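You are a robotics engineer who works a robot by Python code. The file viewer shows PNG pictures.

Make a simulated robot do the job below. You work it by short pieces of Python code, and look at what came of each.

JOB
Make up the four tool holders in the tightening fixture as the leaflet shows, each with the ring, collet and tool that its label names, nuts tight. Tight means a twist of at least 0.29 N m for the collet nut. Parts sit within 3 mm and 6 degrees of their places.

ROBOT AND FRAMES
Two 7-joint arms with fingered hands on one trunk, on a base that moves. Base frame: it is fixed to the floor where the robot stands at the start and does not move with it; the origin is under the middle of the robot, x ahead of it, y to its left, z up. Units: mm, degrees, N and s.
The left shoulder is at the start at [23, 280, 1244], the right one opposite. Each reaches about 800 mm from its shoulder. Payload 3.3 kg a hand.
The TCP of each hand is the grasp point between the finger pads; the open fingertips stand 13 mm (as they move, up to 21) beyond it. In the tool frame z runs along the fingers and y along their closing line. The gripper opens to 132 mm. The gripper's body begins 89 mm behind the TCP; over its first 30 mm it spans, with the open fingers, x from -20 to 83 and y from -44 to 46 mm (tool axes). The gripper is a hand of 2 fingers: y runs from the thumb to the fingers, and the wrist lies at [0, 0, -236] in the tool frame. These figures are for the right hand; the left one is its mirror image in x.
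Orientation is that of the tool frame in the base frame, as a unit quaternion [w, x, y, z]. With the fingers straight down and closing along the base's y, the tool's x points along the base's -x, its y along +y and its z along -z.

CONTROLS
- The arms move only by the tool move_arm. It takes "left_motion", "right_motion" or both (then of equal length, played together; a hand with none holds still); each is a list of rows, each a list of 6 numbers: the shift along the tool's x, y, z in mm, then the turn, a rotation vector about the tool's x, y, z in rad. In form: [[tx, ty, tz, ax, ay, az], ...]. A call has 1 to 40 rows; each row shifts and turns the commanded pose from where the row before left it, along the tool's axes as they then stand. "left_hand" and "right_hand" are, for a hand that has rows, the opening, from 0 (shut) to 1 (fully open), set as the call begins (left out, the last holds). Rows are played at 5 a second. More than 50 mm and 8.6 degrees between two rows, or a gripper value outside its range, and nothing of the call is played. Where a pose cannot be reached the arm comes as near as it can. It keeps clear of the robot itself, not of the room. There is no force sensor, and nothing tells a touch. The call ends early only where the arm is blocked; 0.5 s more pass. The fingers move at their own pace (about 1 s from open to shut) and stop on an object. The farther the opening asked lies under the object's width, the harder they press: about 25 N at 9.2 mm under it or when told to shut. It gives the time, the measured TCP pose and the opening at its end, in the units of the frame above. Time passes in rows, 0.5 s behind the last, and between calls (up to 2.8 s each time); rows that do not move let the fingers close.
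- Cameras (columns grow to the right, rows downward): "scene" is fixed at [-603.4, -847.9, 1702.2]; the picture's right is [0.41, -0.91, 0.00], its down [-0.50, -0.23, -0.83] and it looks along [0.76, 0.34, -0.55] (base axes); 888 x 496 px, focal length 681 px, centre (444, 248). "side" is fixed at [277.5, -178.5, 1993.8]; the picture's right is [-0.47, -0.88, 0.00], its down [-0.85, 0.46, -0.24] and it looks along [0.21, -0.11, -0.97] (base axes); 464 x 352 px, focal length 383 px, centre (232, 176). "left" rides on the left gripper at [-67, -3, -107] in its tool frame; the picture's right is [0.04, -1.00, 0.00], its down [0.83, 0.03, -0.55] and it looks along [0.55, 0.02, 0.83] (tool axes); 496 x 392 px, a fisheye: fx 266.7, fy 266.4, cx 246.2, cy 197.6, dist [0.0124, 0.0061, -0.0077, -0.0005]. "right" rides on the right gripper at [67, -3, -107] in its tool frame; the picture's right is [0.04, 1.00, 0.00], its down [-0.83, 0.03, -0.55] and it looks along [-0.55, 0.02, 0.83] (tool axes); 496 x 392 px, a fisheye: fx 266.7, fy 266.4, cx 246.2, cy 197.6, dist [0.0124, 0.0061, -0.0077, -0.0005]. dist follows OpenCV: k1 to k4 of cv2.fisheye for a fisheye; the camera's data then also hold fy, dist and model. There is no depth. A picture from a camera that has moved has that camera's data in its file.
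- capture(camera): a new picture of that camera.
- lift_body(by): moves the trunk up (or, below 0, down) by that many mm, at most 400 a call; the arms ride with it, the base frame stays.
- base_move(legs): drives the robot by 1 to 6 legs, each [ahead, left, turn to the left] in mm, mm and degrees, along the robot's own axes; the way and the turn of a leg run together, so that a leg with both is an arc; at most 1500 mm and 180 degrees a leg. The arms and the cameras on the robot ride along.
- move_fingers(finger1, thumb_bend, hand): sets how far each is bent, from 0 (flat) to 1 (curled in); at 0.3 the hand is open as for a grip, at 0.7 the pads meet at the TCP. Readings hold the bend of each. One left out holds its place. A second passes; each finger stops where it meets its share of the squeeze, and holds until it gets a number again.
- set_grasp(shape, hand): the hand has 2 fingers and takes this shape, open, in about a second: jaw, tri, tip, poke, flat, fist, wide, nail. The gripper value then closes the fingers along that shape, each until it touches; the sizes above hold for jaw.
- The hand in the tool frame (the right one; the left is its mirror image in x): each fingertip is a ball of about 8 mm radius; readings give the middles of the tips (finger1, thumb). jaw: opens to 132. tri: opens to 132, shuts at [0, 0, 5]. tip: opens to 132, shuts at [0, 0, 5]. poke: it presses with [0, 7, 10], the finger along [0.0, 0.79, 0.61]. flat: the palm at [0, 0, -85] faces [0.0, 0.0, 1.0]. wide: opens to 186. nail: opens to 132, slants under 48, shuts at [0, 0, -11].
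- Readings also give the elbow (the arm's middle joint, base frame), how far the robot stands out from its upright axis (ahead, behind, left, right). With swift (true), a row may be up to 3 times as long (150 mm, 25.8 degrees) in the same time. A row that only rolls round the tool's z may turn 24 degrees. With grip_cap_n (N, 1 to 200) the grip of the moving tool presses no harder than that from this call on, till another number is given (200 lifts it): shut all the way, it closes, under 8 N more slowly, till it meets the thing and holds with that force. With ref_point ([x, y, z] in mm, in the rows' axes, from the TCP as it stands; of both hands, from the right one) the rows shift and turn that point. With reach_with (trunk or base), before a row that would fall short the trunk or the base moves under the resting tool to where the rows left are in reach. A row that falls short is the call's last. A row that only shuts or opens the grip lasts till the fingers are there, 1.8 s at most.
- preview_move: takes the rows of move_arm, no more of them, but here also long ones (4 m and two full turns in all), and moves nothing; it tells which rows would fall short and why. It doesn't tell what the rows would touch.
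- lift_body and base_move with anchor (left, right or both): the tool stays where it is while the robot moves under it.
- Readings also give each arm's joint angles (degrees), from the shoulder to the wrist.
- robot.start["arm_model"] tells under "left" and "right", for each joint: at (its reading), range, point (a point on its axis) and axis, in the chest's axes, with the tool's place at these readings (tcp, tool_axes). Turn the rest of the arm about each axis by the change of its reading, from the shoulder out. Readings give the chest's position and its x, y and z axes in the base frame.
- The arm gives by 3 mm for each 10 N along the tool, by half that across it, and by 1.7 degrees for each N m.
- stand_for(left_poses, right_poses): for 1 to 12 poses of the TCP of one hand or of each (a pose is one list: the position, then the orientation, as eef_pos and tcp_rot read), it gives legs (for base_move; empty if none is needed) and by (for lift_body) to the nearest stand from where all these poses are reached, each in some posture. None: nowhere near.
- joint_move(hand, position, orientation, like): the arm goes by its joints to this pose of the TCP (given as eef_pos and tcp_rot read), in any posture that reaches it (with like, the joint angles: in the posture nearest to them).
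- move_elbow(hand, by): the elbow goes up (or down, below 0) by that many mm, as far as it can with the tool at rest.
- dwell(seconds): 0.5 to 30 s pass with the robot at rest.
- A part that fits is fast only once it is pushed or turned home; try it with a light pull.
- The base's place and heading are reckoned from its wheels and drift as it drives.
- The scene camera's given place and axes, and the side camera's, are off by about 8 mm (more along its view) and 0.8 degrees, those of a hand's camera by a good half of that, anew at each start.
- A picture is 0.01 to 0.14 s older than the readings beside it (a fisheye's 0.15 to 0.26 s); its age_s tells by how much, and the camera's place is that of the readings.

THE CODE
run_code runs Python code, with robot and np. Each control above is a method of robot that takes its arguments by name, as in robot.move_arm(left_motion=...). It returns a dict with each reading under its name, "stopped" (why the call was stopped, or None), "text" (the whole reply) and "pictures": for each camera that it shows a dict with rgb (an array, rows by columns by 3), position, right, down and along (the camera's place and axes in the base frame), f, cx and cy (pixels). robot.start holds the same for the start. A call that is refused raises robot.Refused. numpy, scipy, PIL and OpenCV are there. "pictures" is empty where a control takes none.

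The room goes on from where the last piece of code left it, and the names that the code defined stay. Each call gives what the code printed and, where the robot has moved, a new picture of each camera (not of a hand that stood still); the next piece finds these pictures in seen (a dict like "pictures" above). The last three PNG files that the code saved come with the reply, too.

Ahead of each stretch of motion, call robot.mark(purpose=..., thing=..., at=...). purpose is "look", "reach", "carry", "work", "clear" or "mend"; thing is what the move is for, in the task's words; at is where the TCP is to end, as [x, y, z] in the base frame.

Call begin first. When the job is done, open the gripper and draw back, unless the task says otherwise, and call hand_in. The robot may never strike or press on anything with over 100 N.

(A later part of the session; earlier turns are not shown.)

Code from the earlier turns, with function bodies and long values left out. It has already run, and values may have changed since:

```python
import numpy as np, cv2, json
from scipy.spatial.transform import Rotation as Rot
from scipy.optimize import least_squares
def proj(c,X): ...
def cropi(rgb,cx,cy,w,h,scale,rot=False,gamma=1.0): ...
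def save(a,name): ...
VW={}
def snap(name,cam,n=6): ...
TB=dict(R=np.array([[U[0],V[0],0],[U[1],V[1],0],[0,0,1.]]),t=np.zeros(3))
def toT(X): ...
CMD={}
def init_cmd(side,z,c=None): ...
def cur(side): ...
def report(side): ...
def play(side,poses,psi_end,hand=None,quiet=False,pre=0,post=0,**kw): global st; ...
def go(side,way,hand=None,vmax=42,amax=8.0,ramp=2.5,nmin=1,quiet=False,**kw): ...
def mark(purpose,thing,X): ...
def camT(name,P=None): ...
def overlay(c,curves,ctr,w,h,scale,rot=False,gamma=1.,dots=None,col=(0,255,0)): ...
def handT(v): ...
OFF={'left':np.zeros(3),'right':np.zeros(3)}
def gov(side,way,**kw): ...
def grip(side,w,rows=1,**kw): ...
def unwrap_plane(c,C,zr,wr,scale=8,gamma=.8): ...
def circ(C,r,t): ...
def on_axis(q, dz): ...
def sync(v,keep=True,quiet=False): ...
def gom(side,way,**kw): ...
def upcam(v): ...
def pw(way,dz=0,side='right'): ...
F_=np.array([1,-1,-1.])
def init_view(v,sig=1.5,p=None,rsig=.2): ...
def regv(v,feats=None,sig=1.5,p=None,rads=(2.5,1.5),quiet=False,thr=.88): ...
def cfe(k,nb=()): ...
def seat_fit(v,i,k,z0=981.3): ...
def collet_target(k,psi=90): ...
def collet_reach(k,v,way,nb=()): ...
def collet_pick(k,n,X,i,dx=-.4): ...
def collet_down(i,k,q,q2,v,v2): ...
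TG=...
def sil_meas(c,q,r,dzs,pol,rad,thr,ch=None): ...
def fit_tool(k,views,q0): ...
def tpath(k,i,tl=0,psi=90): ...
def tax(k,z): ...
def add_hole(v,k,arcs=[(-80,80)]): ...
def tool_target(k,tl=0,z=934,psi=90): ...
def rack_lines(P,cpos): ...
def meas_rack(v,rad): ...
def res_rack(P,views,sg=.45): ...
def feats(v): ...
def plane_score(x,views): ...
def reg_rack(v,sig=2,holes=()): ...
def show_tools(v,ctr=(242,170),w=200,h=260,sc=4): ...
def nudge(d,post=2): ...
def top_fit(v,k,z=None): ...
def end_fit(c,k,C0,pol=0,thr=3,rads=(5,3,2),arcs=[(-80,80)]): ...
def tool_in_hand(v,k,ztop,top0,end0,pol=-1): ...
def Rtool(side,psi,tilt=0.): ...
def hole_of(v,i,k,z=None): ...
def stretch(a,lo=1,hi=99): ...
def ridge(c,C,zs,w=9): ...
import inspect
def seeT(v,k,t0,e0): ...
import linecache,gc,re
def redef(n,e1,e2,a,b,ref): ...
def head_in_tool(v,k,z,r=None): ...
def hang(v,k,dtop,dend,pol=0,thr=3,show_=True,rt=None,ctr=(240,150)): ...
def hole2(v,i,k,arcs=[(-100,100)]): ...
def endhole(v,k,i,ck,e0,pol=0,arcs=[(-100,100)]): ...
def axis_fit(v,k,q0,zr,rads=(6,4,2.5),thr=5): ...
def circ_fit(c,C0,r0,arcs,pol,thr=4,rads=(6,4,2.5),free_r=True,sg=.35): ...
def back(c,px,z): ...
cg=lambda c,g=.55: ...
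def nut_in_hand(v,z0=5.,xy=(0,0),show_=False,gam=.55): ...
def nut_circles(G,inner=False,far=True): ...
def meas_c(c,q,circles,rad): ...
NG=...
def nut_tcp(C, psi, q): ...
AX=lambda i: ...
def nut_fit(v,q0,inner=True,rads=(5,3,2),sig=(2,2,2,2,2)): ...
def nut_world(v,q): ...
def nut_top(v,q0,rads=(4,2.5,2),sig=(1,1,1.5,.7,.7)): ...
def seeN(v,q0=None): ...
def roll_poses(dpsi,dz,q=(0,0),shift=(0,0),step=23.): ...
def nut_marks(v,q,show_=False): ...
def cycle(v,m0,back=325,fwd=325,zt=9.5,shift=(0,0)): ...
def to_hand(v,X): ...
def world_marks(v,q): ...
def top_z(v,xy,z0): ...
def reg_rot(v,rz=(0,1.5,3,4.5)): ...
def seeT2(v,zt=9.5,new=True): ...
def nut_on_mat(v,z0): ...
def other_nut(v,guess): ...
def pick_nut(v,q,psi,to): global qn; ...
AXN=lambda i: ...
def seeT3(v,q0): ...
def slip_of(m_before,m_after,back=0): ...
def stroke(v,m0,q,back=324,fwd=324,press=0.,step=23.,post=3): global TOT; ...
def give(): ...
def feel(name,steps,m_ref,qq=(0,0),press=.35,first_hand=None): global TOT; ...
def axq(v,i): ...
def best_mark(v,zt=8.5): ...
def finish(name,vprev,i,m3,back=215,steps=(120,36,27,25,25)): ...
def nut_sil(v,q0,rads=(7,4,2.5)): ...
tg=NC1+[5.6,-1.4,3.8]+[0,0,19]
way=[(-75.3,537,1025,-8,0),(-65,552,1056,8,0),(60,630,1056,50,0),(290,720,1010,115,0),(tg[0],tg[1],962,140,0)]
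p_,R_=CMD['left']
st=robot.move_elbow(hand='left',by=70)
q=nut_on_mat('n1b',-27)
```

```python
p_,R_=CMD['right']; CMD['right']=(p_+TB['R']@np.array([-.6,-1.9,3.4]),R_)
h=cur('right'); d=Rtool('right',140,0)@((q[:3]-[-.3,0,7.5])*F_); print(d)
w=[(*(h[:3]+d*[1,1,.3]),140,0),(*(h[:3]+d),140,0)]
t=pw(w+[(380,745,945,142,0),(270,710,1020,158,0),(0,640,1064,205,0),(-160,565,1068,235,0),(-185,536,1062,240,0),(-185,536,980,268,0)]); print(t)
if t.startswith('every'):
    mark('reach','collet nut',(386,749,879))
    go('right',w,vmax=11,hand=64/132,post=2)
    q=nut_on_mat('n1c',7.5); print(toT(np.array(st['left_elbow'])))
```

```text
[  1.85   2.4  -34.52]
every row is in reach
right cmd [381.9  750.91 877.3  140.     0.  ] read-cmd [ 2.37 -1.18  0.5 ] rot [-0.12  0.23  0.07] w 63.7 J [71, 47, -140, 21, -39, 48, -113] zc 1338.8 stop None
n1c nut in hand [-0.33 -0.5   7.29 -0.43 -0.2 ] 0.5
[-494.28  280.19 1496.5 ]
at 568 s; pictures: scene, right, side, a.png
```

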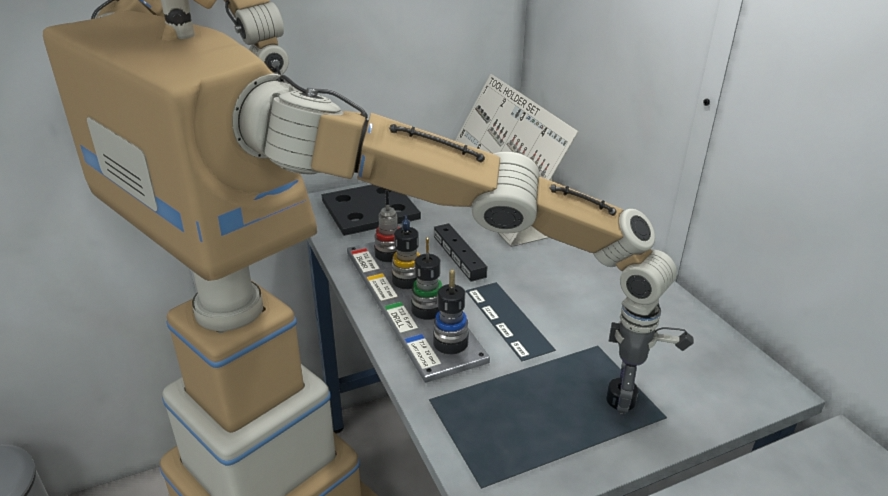

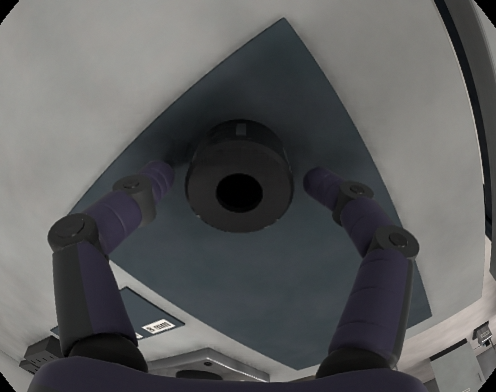

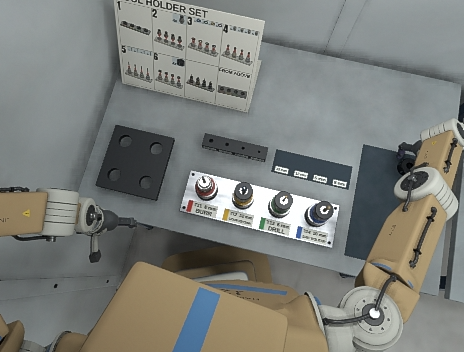

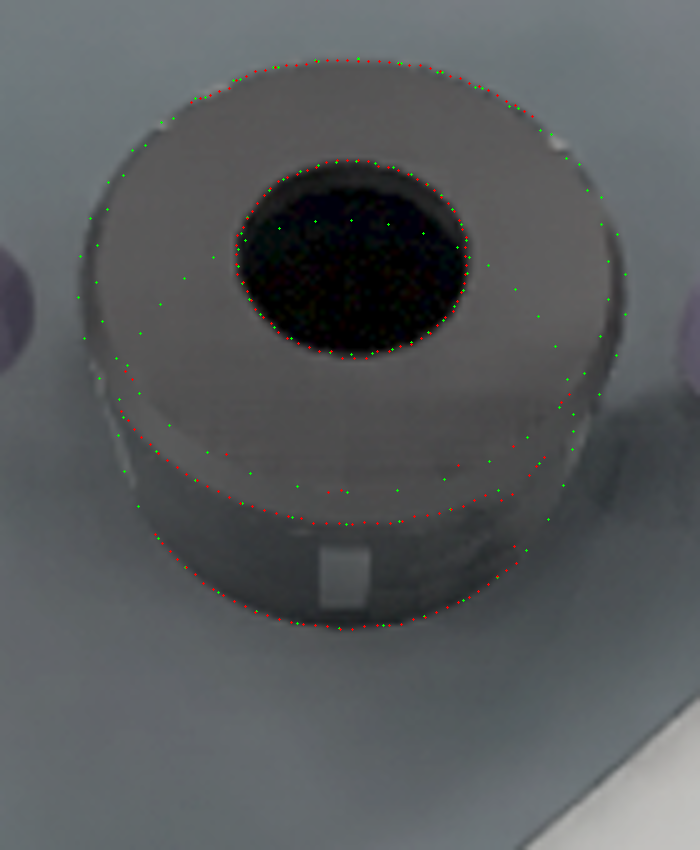

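```python
grip('right',0,rows=1,quiet=True)
mark('carry','collet nut to the T11 holder',(*AX(0),1000))
h=cur('right'); go('right',[(*(h[:3]+[0,0,20]),140,0)],vmax=9,post=1); print(st['right_fingertips'])
v='n1d'; snap(v,'right'); init_view(v); qn,im=nut_fit(v,np.array([0,0,8.,0,0]),True); save(im,'a.png')
tg=nut_tcp(np.r_[AXN(0),1039],236,qn); print(tg)
way=[(378,744,945,142,0),(270,710,1020,158,0),(0,645,1062,200,0),(-160,570,1068,230,0),(*tg,236,0)]
print(pw(way+[(tg[0],tg[1],995,266,0),(tg[0],tg[1],975,266,0),(tg[0],tg[1],975,-55,0)]))
```

```text
right cmd [381.9  750.91 897.3  140.     0.  ] read-cmd [ 2.87 -1.14  0.5 ] rot [-0.12  0.23  0.07] w 43.6 J [77, 50, -136, 27, -46, 42, -119] zc 1339.0 stop None
[[-0.1, 29.3, 5.3], [0.5, -29.1, 4.5]]
n1d nut in hand [-1.65 -0.93  7.5  -0.9  -0.32] 0.65
[-186.63  536.17 1062.44]
every row is in reach
at 571 s; pictures: scene, right, side, a.png
```

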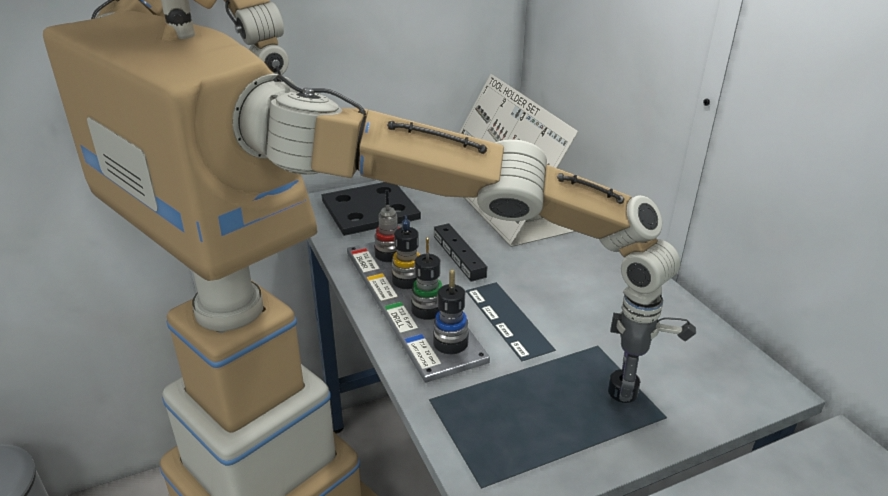

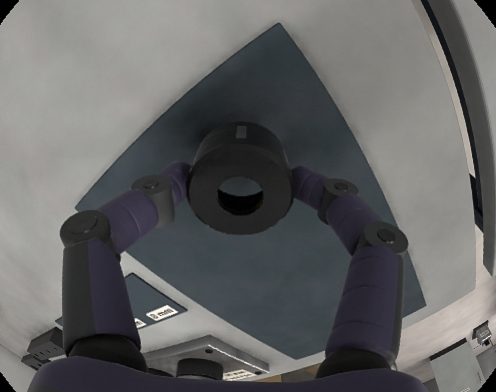

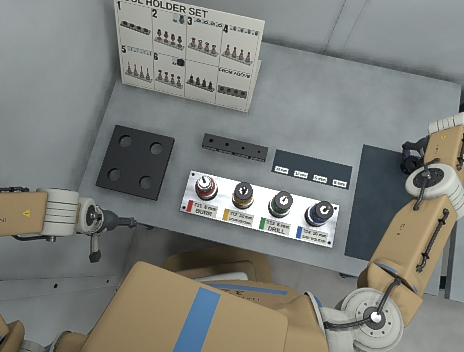

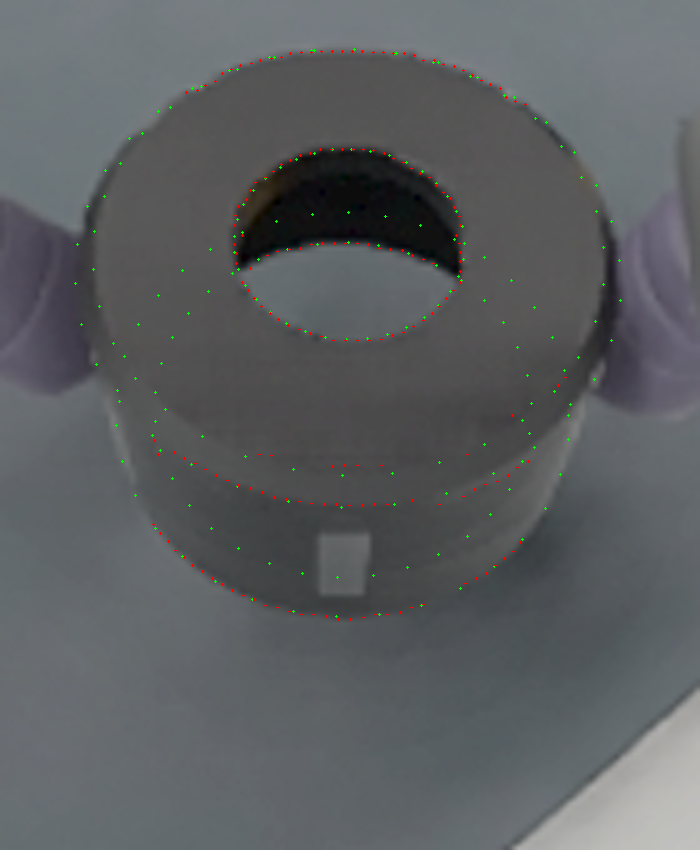

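```python
gom('right',way,vmax=36,ramp=3.5,post=2)
v='n1e'; snap(v,'right'); regv(v,sig=2.5); sync(v,keep=False)
qn,im=nut_fit(v,qn,rads=(8,5,3,2)); print(nut_world(v,qn),AXN(0)); save(im,'a.png'); print(toT(np.array(st['left_elbow'])))
```

```text
right cmd [-190.88  538.7  1058.65  236.      0.  ] read-cmd [ 3.67 -2.64  2.55] rot [-0.42  0.21  0.06] w 43.1 J [109, -4, -111, 85, -69, 21, -124] zc 1342.0 stop None
n1e ['L0a', 'M0', 'M1', 'K0', 'K1', 'M1a', 'M1b', 'M0a', 'M0b'] res 0.38  hand [-184.84  534.08 1064.74] moved from guess [ 1.98 -2.03  2.37 -0.16  0.19  0.26]
sync n1e hand [-184.84  534.08 1064.74] OFF [ 6.04 -4.62  6.09] rot [-0.11  0.29  0.31]
n1e nut in hand [-0.93 -1.13  3.1  -4.32 -0.85] 0.75
(array([-183.43,  534.51, 1067.83]), array([-185.78,  535.37, 1036.99]), array([ 4.36, -1.58])) [-185.24  536.15]
[-489.26  282.84 1499.  ]
at 577 s; pictures: scene, right, side, a.png
```

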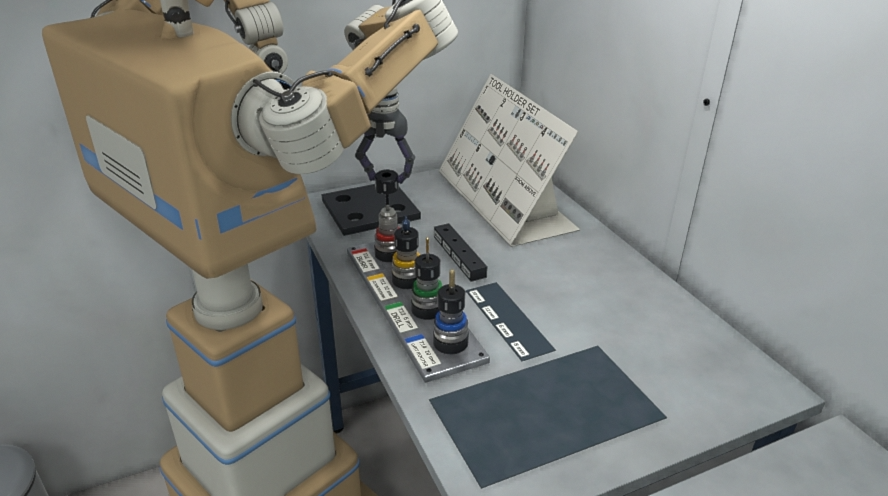

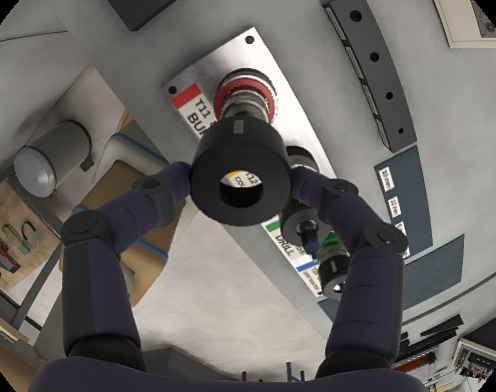

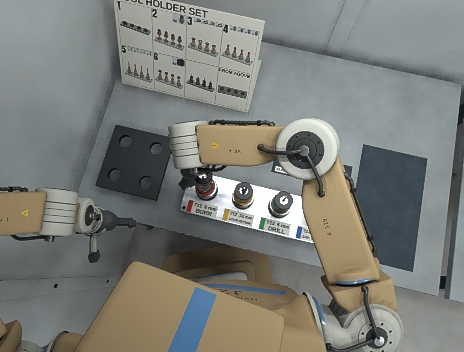

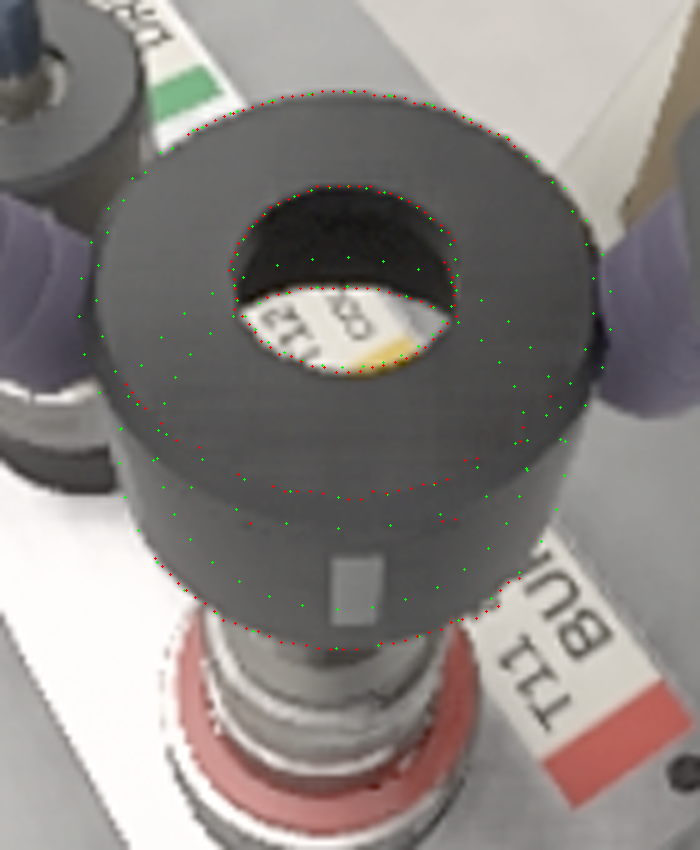

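```python
PS=268
tg=nut_tcp(np.r_[AXN(0),977.5],PS,qn); t1=nut_tcp(np.r_[AXN(0),1015],248,qn)
gov('right',[(*(t1+[0,-.2,0]),248,0),(*(tg+[0,-.7,0]),PS,0)],vmax=13,post=1)
v='n1f'; snap(v,'right'); regv(v); sync(v,keep=False)
def nut_out(v,q0,rads=(7,4,2.5),sig=(2,2,3,3,1.5)):
    c=cg(upcam(v)); q=np.array(q0,float)
    L=[(0,NG['rh'],[(-140,-50),(50,140)],1,5,.3),(0,NG['rt'],[(-90,90)],-1,2.5,.5),(0,NG['rt'],[(130,165),(195,230)],0,6,.5),(-NG['ch'],25,[(-50,50)],0,2.5,.7),(-NG['H'],25,[(-60,-25),(25,60)],1,5,.5)]
    for rad in rads:
        M=meas_c(c,q,L,rad)
        s=least_squares(lambda x:np.concatenate([((proj(c,circ(on_axis(x,L[j][0]),L[j][1],t))-p)*n).sum(1) for j,t,p,n in M]+[(x-q0)/np.array(sig)]),q,loss='cauchy'); q=s.x
    return q,overlay(upcam(v),[circ(on_axis(q,a[0]),a[1],np.arange(0,360,10)) for a in L],(240,160),140,170,5,True,.55,np.concatenate([m[2] for m in M]))
q,im=nut_out(v,qn-[0,0,.8,0,0]); print(q,nut_world(v,q),AXN(0),st['right_fingertips']); save(im,'a.png')
```

```text
right cmd [-189.9   539.35  999.16  268.      0.  ] read-cmd [ 4.51 -2.46  3.64] rot [-0.21  0.1   0.09] w 43.1 J [104, -7, -121, 84, -58, 18, -154] zc 1342.0 stop None
n1f ['L0a', 'L0b', 'L1b', 'L2a', 'L3a', 'L3b', 'M0', 'M1', 'M2', 'M3', 'K0', 'K1', 'M1a', 'M1b', 'M0a', 'M0b', 'M2a', 'M2b', 'L2d'] res 0.39  hand [-183.8   536.63 1005.08] moved from guess [ 0.08  1.95 -0.17 -0.22  0.02  0.31]
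sync n1f hand [-183.8   536.63 1005.08] OFF [ 6.1  -2.72  5.92] rot [-0.17  0.12  0.36]
[-0.97 -1.05  3.22 -4.26 -0.54] (array([-182.79,  537.67, 1008.29]), array([-185.17,  537.35,  977.44]), array([4.4 , 0.58])) [-185.24  536.15] [[-0.1, 29.3, 5.3], [0.5, -29.1, 4.5]]
at 579 s; pictures: scene, right, side, a.png
```

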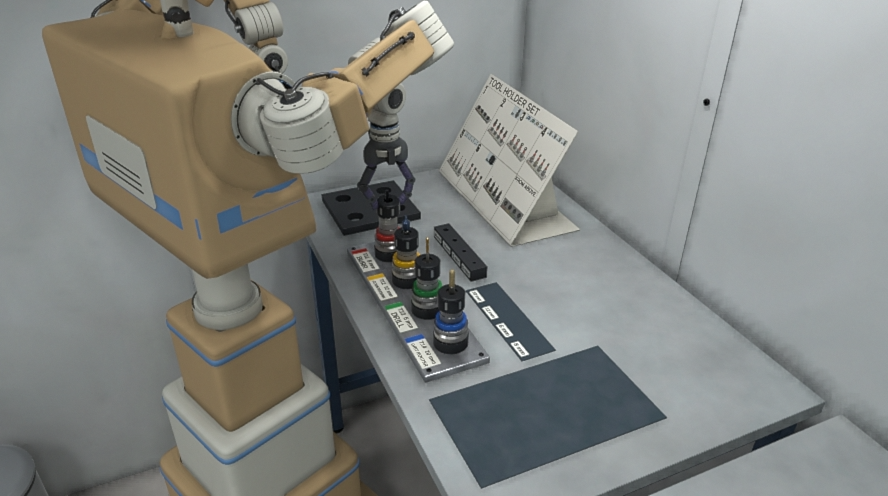

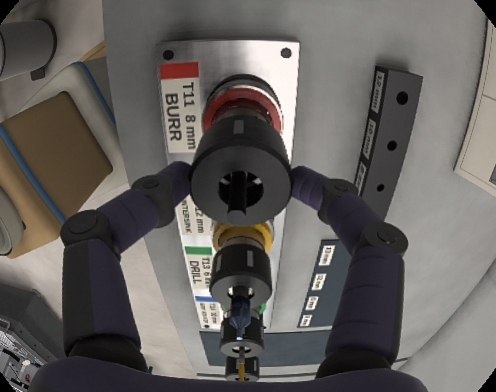

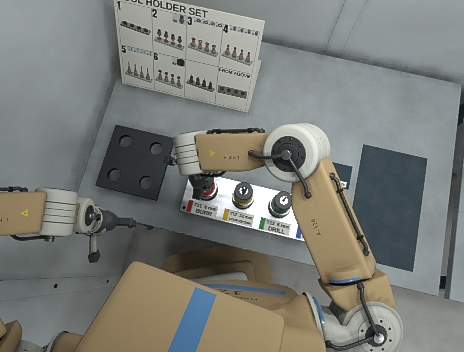

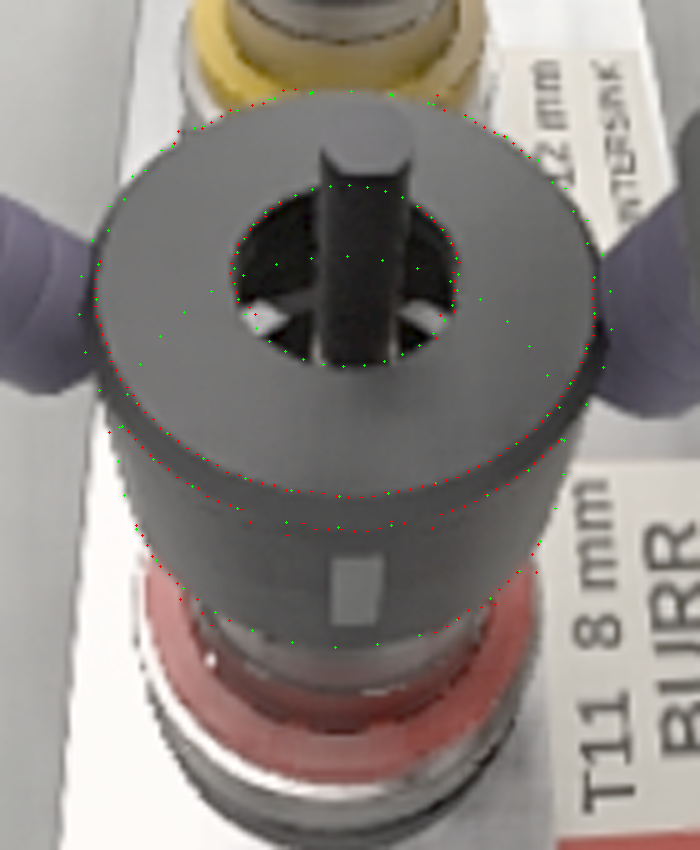

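```python
mark('work','collet nut onto the T11 holder',(-185,536,984))
h=cur('right')
go('right',[(*(h[:3]+[0,-1.1,-3.5]),PS,0),(*(h[:3]+[-.3,-1.15,-8]),PS,0),(*(h[:3]+[-1.7,-1.3,-14]),PS,0),(*(h[:3]+[-1.8,-1.3,-17]),PS,0)],vmax=2.6,post=2)
v='n1g'; snap(v,'right'); regv(v); sync(v,keep=False)
q,im=nut_out(v,q*[1,1,1,.3,0]+[.5,0,.5,0,0]); print(q,nut_world(v,q),AXN(0),nut_marks(v,q),world_marks(v,q)); save(im,'a.png')
```

```text
right cmd [-191.7   538.05  982.16  268.      0.  ] read-cmd [ 2.79 -2.04  4.44] rot [-0.1   0.05  0.05] w 43.1 J [102, -8, -122, 82, -58, 16, -154] zc 1342.0 stop None
n1g ['L0a', 'L1b', 'L2a', 'L3b', 'M0', 'M1', 'M2', 'M3', 'K0', 'K1', 'M1a', 'M1b', 'M0a', 'M0b', 'M3b', 'M2a', 'M2b', 'L2d'] res 0.47  hand [-185.76  535.74  988.89] moved from guess [-0.17  0.42  0.82 -0.13  0.01  0.2 ]
sync n1g hand [-185.76  535.74  988.89] OFF [ 5.94 -2.31  6.73] rot [-0.08  0.11  0.25]
[-0.39 -1.05  3.47 -0.12 -0.13] (array([-185.33,  536.78,  992.36]), array([-185.45,  536.67,  961.42]), array([0.23, 0.21])) [-185.24  536.15] [4.3] [2.6]
at 581 s; pictures: scene, right, side, a.png
```

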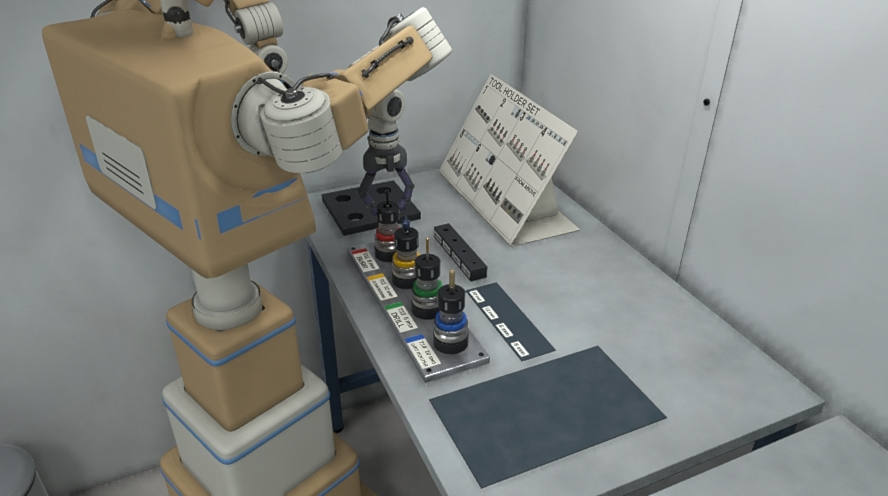

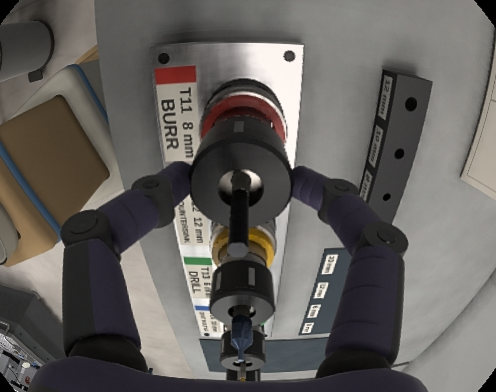

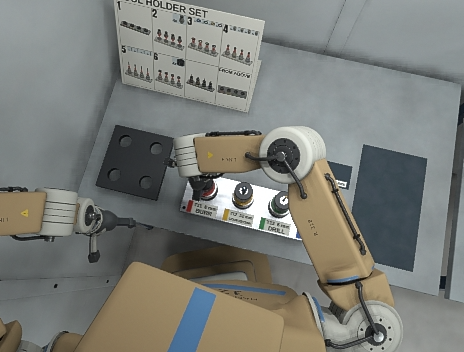

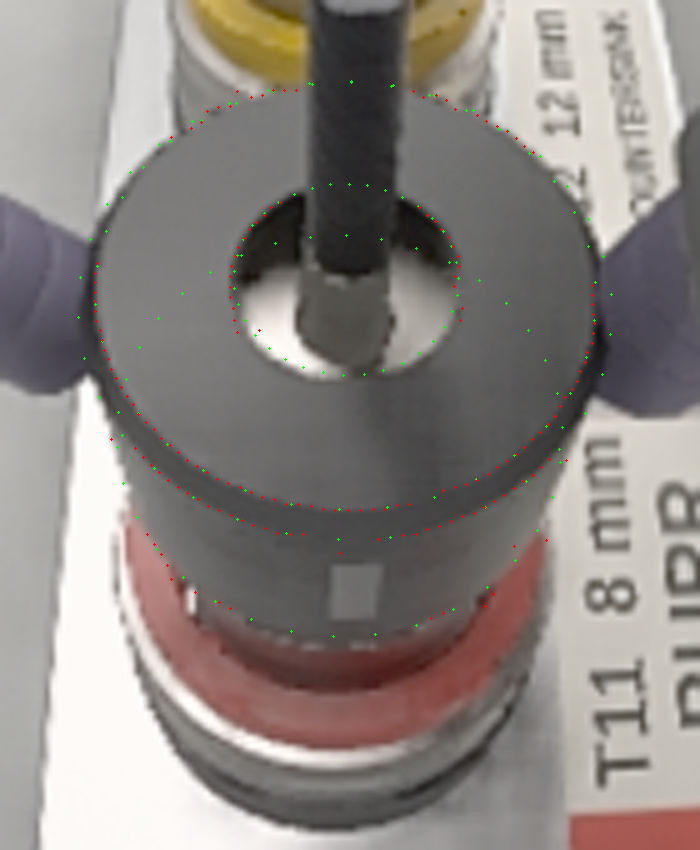

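```python
m0=nut_marks('n1g',q); TOT=0
P_,pe=roll_poses(-318,-1.7,q[:2]); play('right',P_,pe,post=2); TOT+=318
q,m1=seeT3('n1h',np.r_[q[:3],0,0]); m1=[a for a in m1 if abs(a)<46]; print('slip',slip_of(m0,m1),axq('n1h',0))
```

```text
right cmd [-190.9   538.03  980.46  -50.      0.  ] read-cmd [ 3.12 -2.08  4.44] rot [-0.22  0.13  0.09] w 42.7 J [92, -5, -105, 77, -75, 6, 154] zc 1335.3 stop None
n1h 21 hand [-184.83  535.39  987.1 ] OFF [ 6.06 -2.64  6.64] rot [-0.06  0.32  0.57] | in hand [-0.31 -1.02  3.65  0.12  0.33] top [-185.24  536.38  990.75] marks hand [4.5] world [45.1] w 42.7
slip 0.2 [-0.23 -0.92  1.9   0.    0.  ]
at 584 s; pictures: scene, right, side, a.png
```

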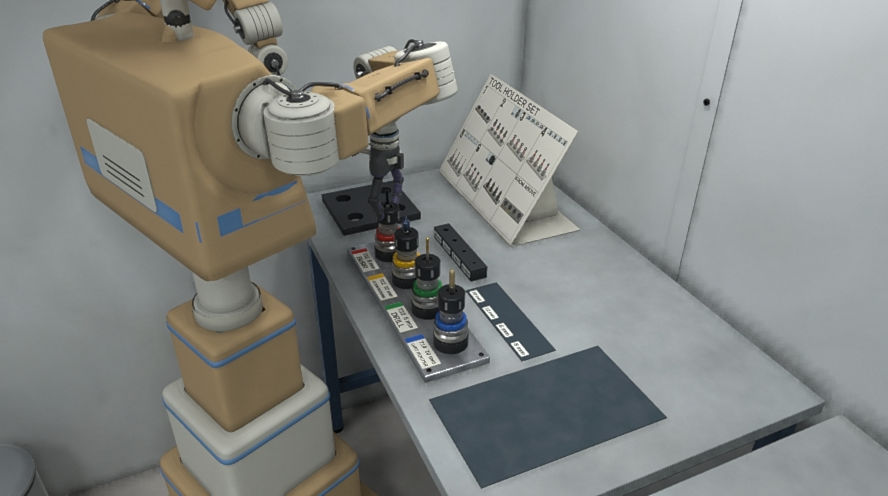

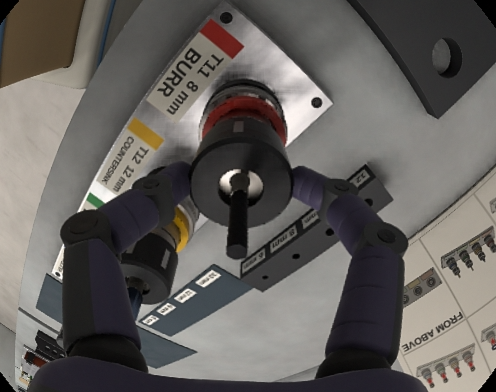

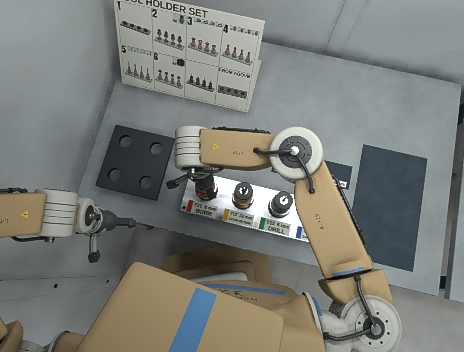

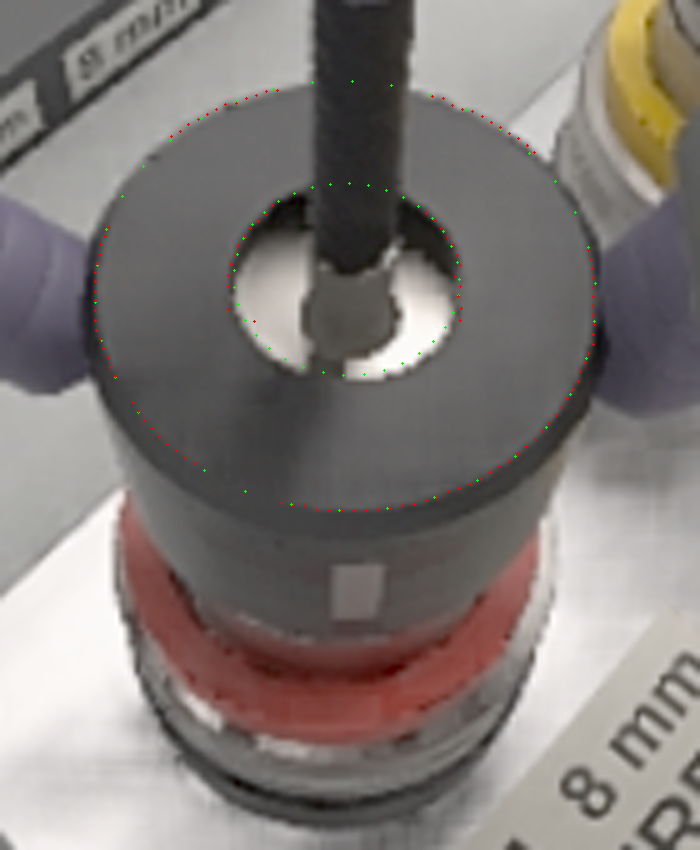

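```python
def stroke(v,m0,q,back=324,fwd=324,press=0.,step=23.,post=2,dzb=0):
    global TOT
    sh=(Rtool('right',cur('right')[3],0)@(np.r_[q[:2],0]*F_))[:2]
    P_,pe=roll_poses(back,dzb,shift=sh); play('right',P_,pe,hand=60/132,pre=1,post=1,quiet=True)
    P_,pe=roll_poses(-fwd,-1.5*fwd/360-press,step=step); play('right',P_,pe,hand=0,pre=1,post=post); TOT+=fwd
    q,m=seeT3(v,np.array([0,-.4,9.2,0,0])); m=[a for a in m if abs(a)<46]; print('slip',slip_of(m0,m,back) if m else None,'total',TOT); return q,m
q,m2=stroke('n1i',m1,axq('n1h',0),back=322,fwd=324,dzb=-4.5); print(axq('n1i',0))
if m2 and abs(slip_of(m1,m2,322))<5 and st['right_width']>41:
    q,m3=stroke('n1j',m2,axq('n1i',0)*.5); print(axq('n1j',0))
print(toT(np.array(st['left_elbow'])))
```

```text
right cmd [-191.31  538.89  974.61  -52.      0.  ] read-cmd [ 4.07 -2.04  2.59] rot [-0.33  0.14 -0.01] w 44.0 J [92, -5, -107, 76, -74, 6, 156] zc 1338.8 stop None
n1i 18 hand [-184.84  535.85  980.05] OFF [ 6.47 -3.04  5.44] rot [-0.05  0.47  0.15] | in hand [ 0.14 -0.5   9.53 -0.12  0.13] top [-185.19  536.17  989.58] marks hand [-15.2, 61.8] world [23.0, 40.0] w 44.0
slip 2.3 total 642
[ 0.13 -0.6   8.95  0.    0.  ]
right cmd [-191.55  539.08  973.26  -52.      0.  ] read-cmd [ 2.85 -3.01  4.04] rot [-0.22  0.13  0.31] w 43.4 J [92, -5, -108, 76, -73, 6, 156] zc 1338.2 stop None
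n1j 19 hand [-185.39  536.02  978.76] OFF [ 6.16 -3.06  5.5 ] rot [0.03 0.45 0.55] | in hand [-0.23 -0.35  9.48  0.06 -0.28] top [-185.36  536.43  988.24] marks hand [17.9, 61.0] world [56.5, 39.6] w 43.4
slip -2.9 total 966
[-0.19 -0.14 10.24  0.    0.  ]
[-492.31  279.95 1497.6 ]
at 603 s; pictures: scene, right, side, a.png
```

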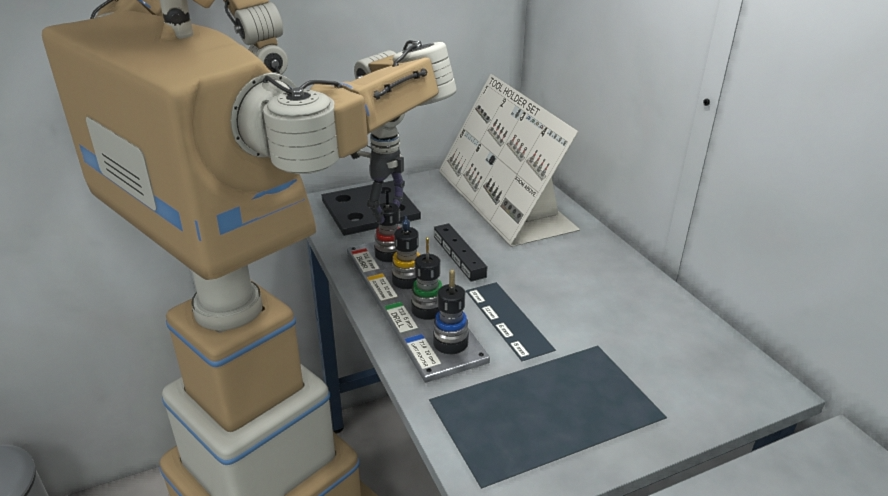

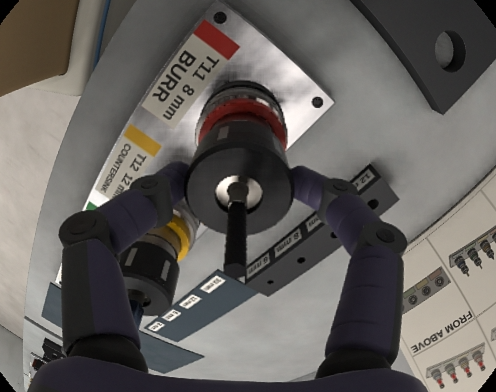

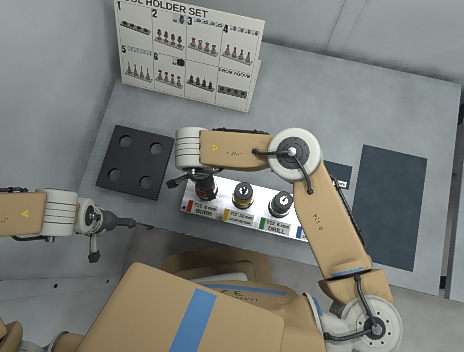

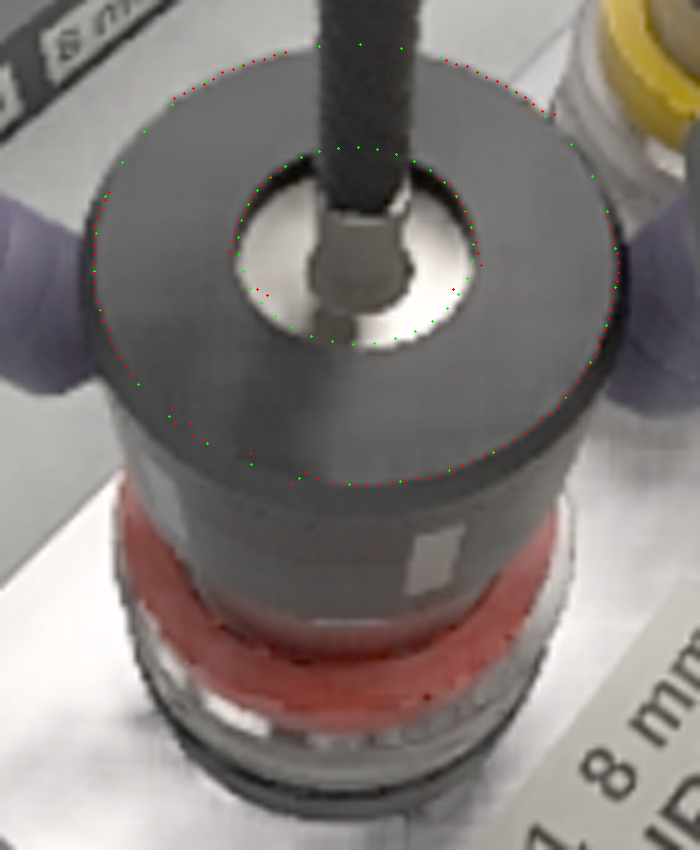

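```python
sh=(Rtool('right',cur('right')[3],0)@(np.r_[axq('n1j',0)[:2]*.5,0]*F_))[:2]
P_,pe=roll_poses(215,0,shift=sh); play('right',P_,pe,hand=60/132,pre=1,post=1,quiet=True)
v=feel('n1k',[164],m3[0]-215,first_hand=True); g0=give()
mm=best_mark(v); sl=slip_of([m3[0]-215],mm)
if abs(sl)<4.5:
    a=1152-(966.1+164-sl); print('last',a)
    P_,pe=roll_poses(-a,-1.2,step=5.5); play('right',P_,pe,post=1); print('give',give(),'before',g0)
v='n1l'; snap(v,'right'); got=reg_rot(v,(0,2,4)); p,R=handT(v); print(len(got),p,'rot',np.degrees(Rot.from_matrix(R@(TB['R'].T@CMD['right'][1]).T).as_rotvec()))
q,im=nut_sil(v,np.array([0,0,987.3-p[2],0,0])); print(q,nut_world(v,q)[0],nut_marks(v,q),world_marks(v,q),mm); save(im,'a.png')
```

```text
total 1130 give 0.59 marks [-12.7] slip 4.4 w 43.3 J7 106.1 read-cmd [ 3.5  -3.73  4.12]
last 26.300000000000182
right cmd [-191.51  539.19  970.18  -27.3     0.  ] read-cmd [ 2.57 -2.41  4.82] rot [0.11 0.01 1.26] w 43.7 J [91, -6, -108, 75, -72, 6, 130] zc 1344.3 stop None
give 1.2602557490158555 before 0.585768763900596
16 [-185.29  536.9   977.29] rot [0.02 0.12 2.97]
[ 0.01 -0.01  8.42  2.41 -0.01] [-185.28  536.89  985.71] [-64.8, -4.4] [0.9, 1.3] [-12.7]
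at 613 s; pictures: scene, right, side, a.png
```

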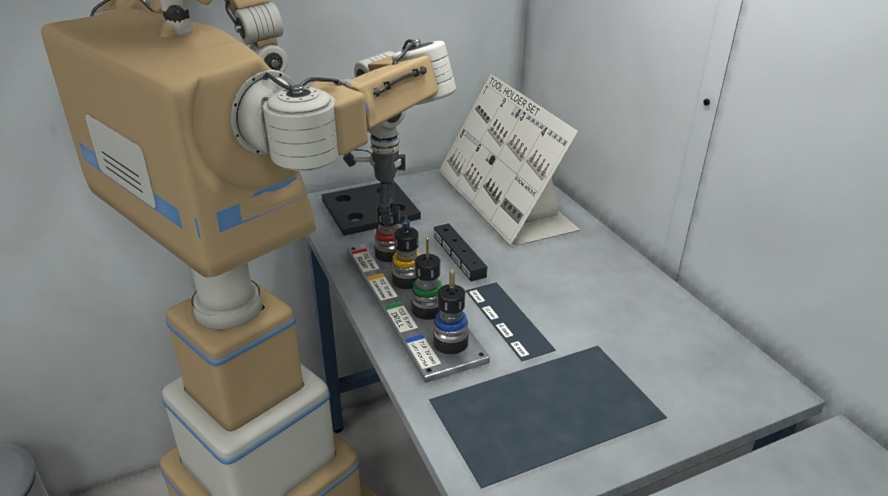

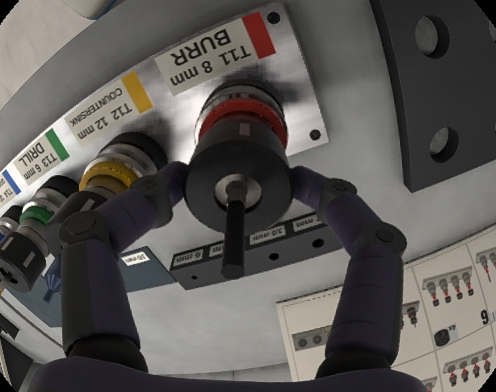

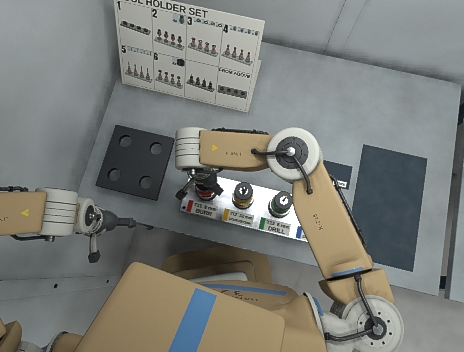

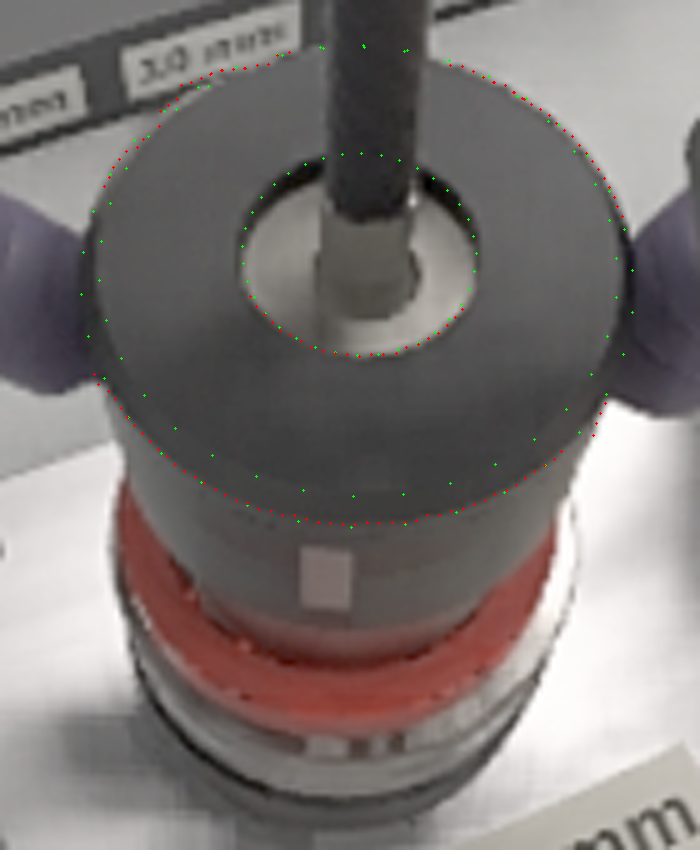

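```python
OFF['right']=np.array([6.2,-3,5.5])
for e in [(-20,600,1150),(-20,600,1130),(-20,620,1120),(0,620,1105)]:
    way=[(-185,536,1030,-24,0),(-178,540,1066,-18,0),(*e,0,0)]
    t=pw([tuple(np.array(a[:3])-OFF['right'])+a[3:] for a in way]); print(e,t)
    if t.startswith('every'): break
if t.startswith('every'):
    mark('clear','collet nut on T11',e)
    grip('right',72,rows=1,quiet=True)
    gov('right',way,vmax=32,post=2)
    print(toT(np.array(st['left_elbow'])))
    v='fin'; snap(v,'right'); regv(v,sig=3); s=snap('s_fin','scene'); s['cam']='sc'; s['stand']=0; d=snap('d_fin','side')
    save(cropi(s['rgb'],425,280,170,200,5,False,.8),'a.png'); save(cropi(VW[v]['rgb'],248,130,420,240,3,True,.7),'b.png')
```

```text
(-20, 600, 1150) every row is in reach
right cmd [ -26.2  603.  1144.5    0.     0. ] read-cmd [ 4.26 -1.14  3.4 ] rot [-0.04  0.11  0.2 ] w 72.1 J [126, 26, -117, 108, -71, 27, 101] zc 1342.1 stop None
[-488.72  286.42 1499.  ]
fin ['L0a', 'M0', 'M1', 'M2', 'M3', 'M1a', 'M1b', 'M0a', 'M0b', 'MC1', 'M2a', 'M2b', 'F0', 'F1', 'F4', 'F5', 'F9'] res 0.32  hand [ -18.92  601.18 1150.83] moved from guess [1.47 0.94 0.69 0.12 0.   0.34]
at 618 s; pictures: scene, right, side, a.png, b.png
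```

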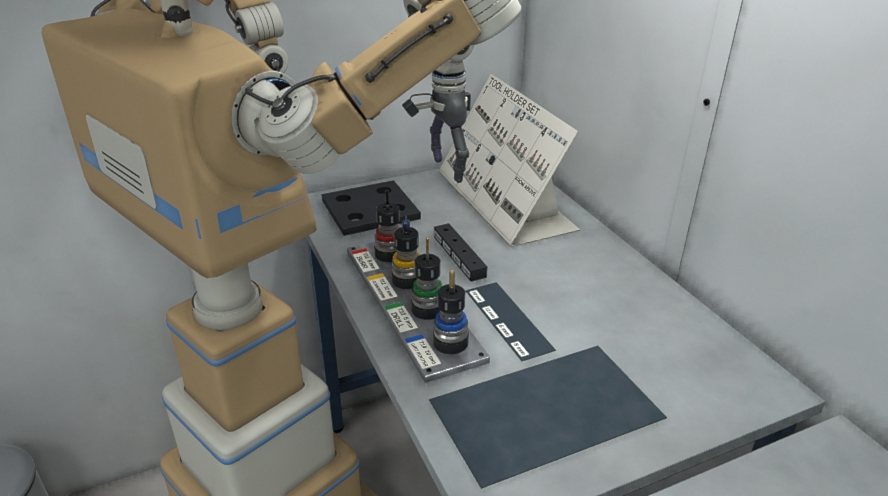

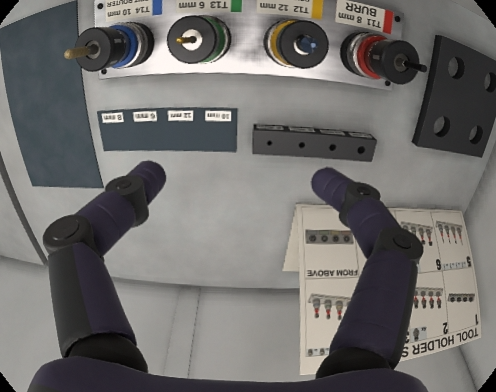

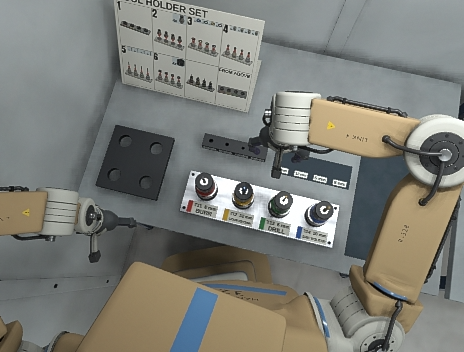

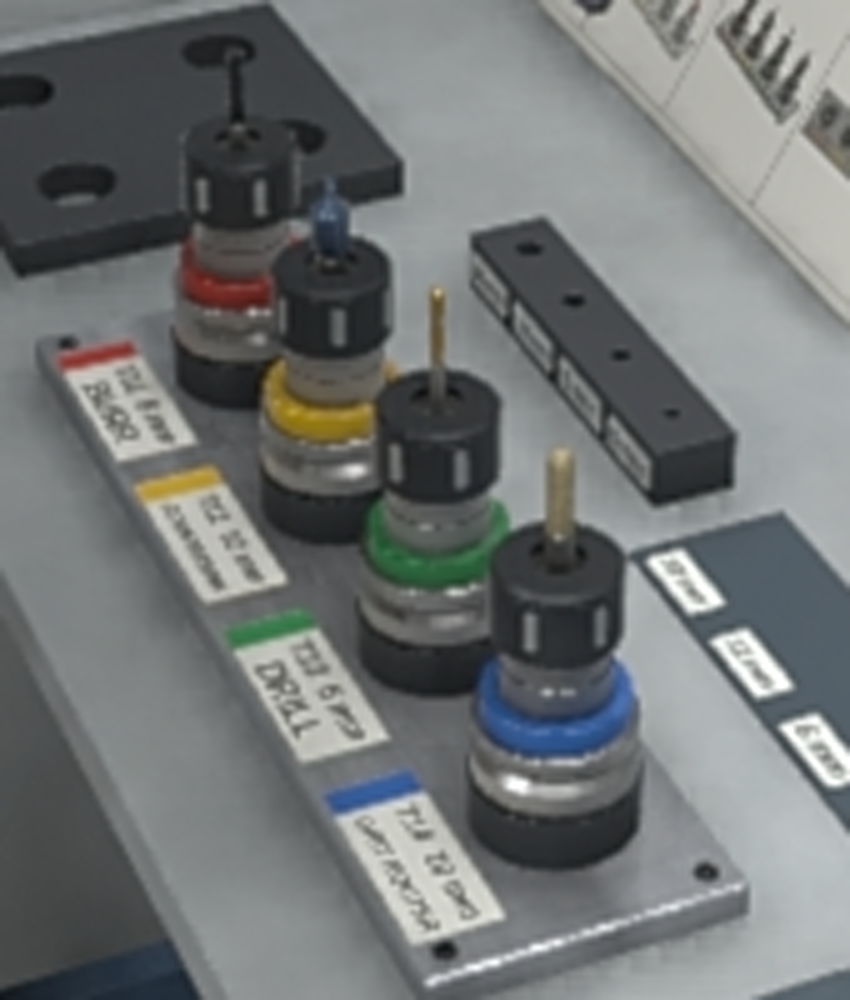

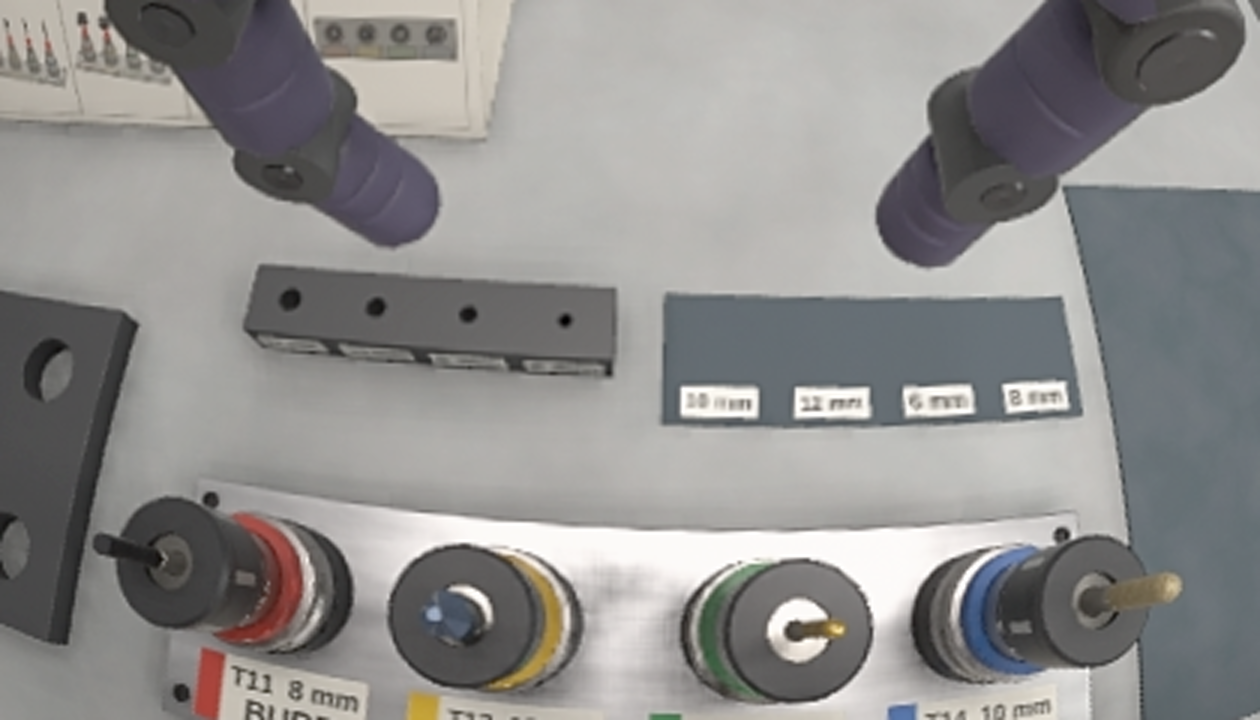

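```python
c=camT('s_fin'); ims=[]
for i in range(4):
    a=unwrap_plane(c,np.r_[AX(i),0],(860,1045),38,5,.7); ims.append(a)
save(np.hstack(ims),'a.png')
ch=cg(camT('fin'))
for i in range(4):
    C,r,e_,d=circ_fit(ch,np.r_[AXN(i),985.2],25,[(100,260)],1,rads=(4,2.5,2),free_r=False); print(i,'nut centre - holder axis',C[:2]-AX(i),e_)
for i,k in enumerate(('T3','T1','T4','T2')): print(k,'expected top',round(926.3+TG[k]['L'],1))
print(st['right_width'],st['left_width'])
```

```text
0 nut centre - holder axis [0.3 0.4] 0.06
1 nut centre - holder axis [0.07 0.32] 0.13
2 nut centre - holder axis [-0.76  0.04] 0.12
3 nut centre - holder axis [-0.18  0.27] 0.22
T3 expected top 1030.5
T1 expected top 1026.5
T4 expected top 1036.5
T2 expected top 1033.5
72.1 78.3
at 618 s; pictures: a.png
```

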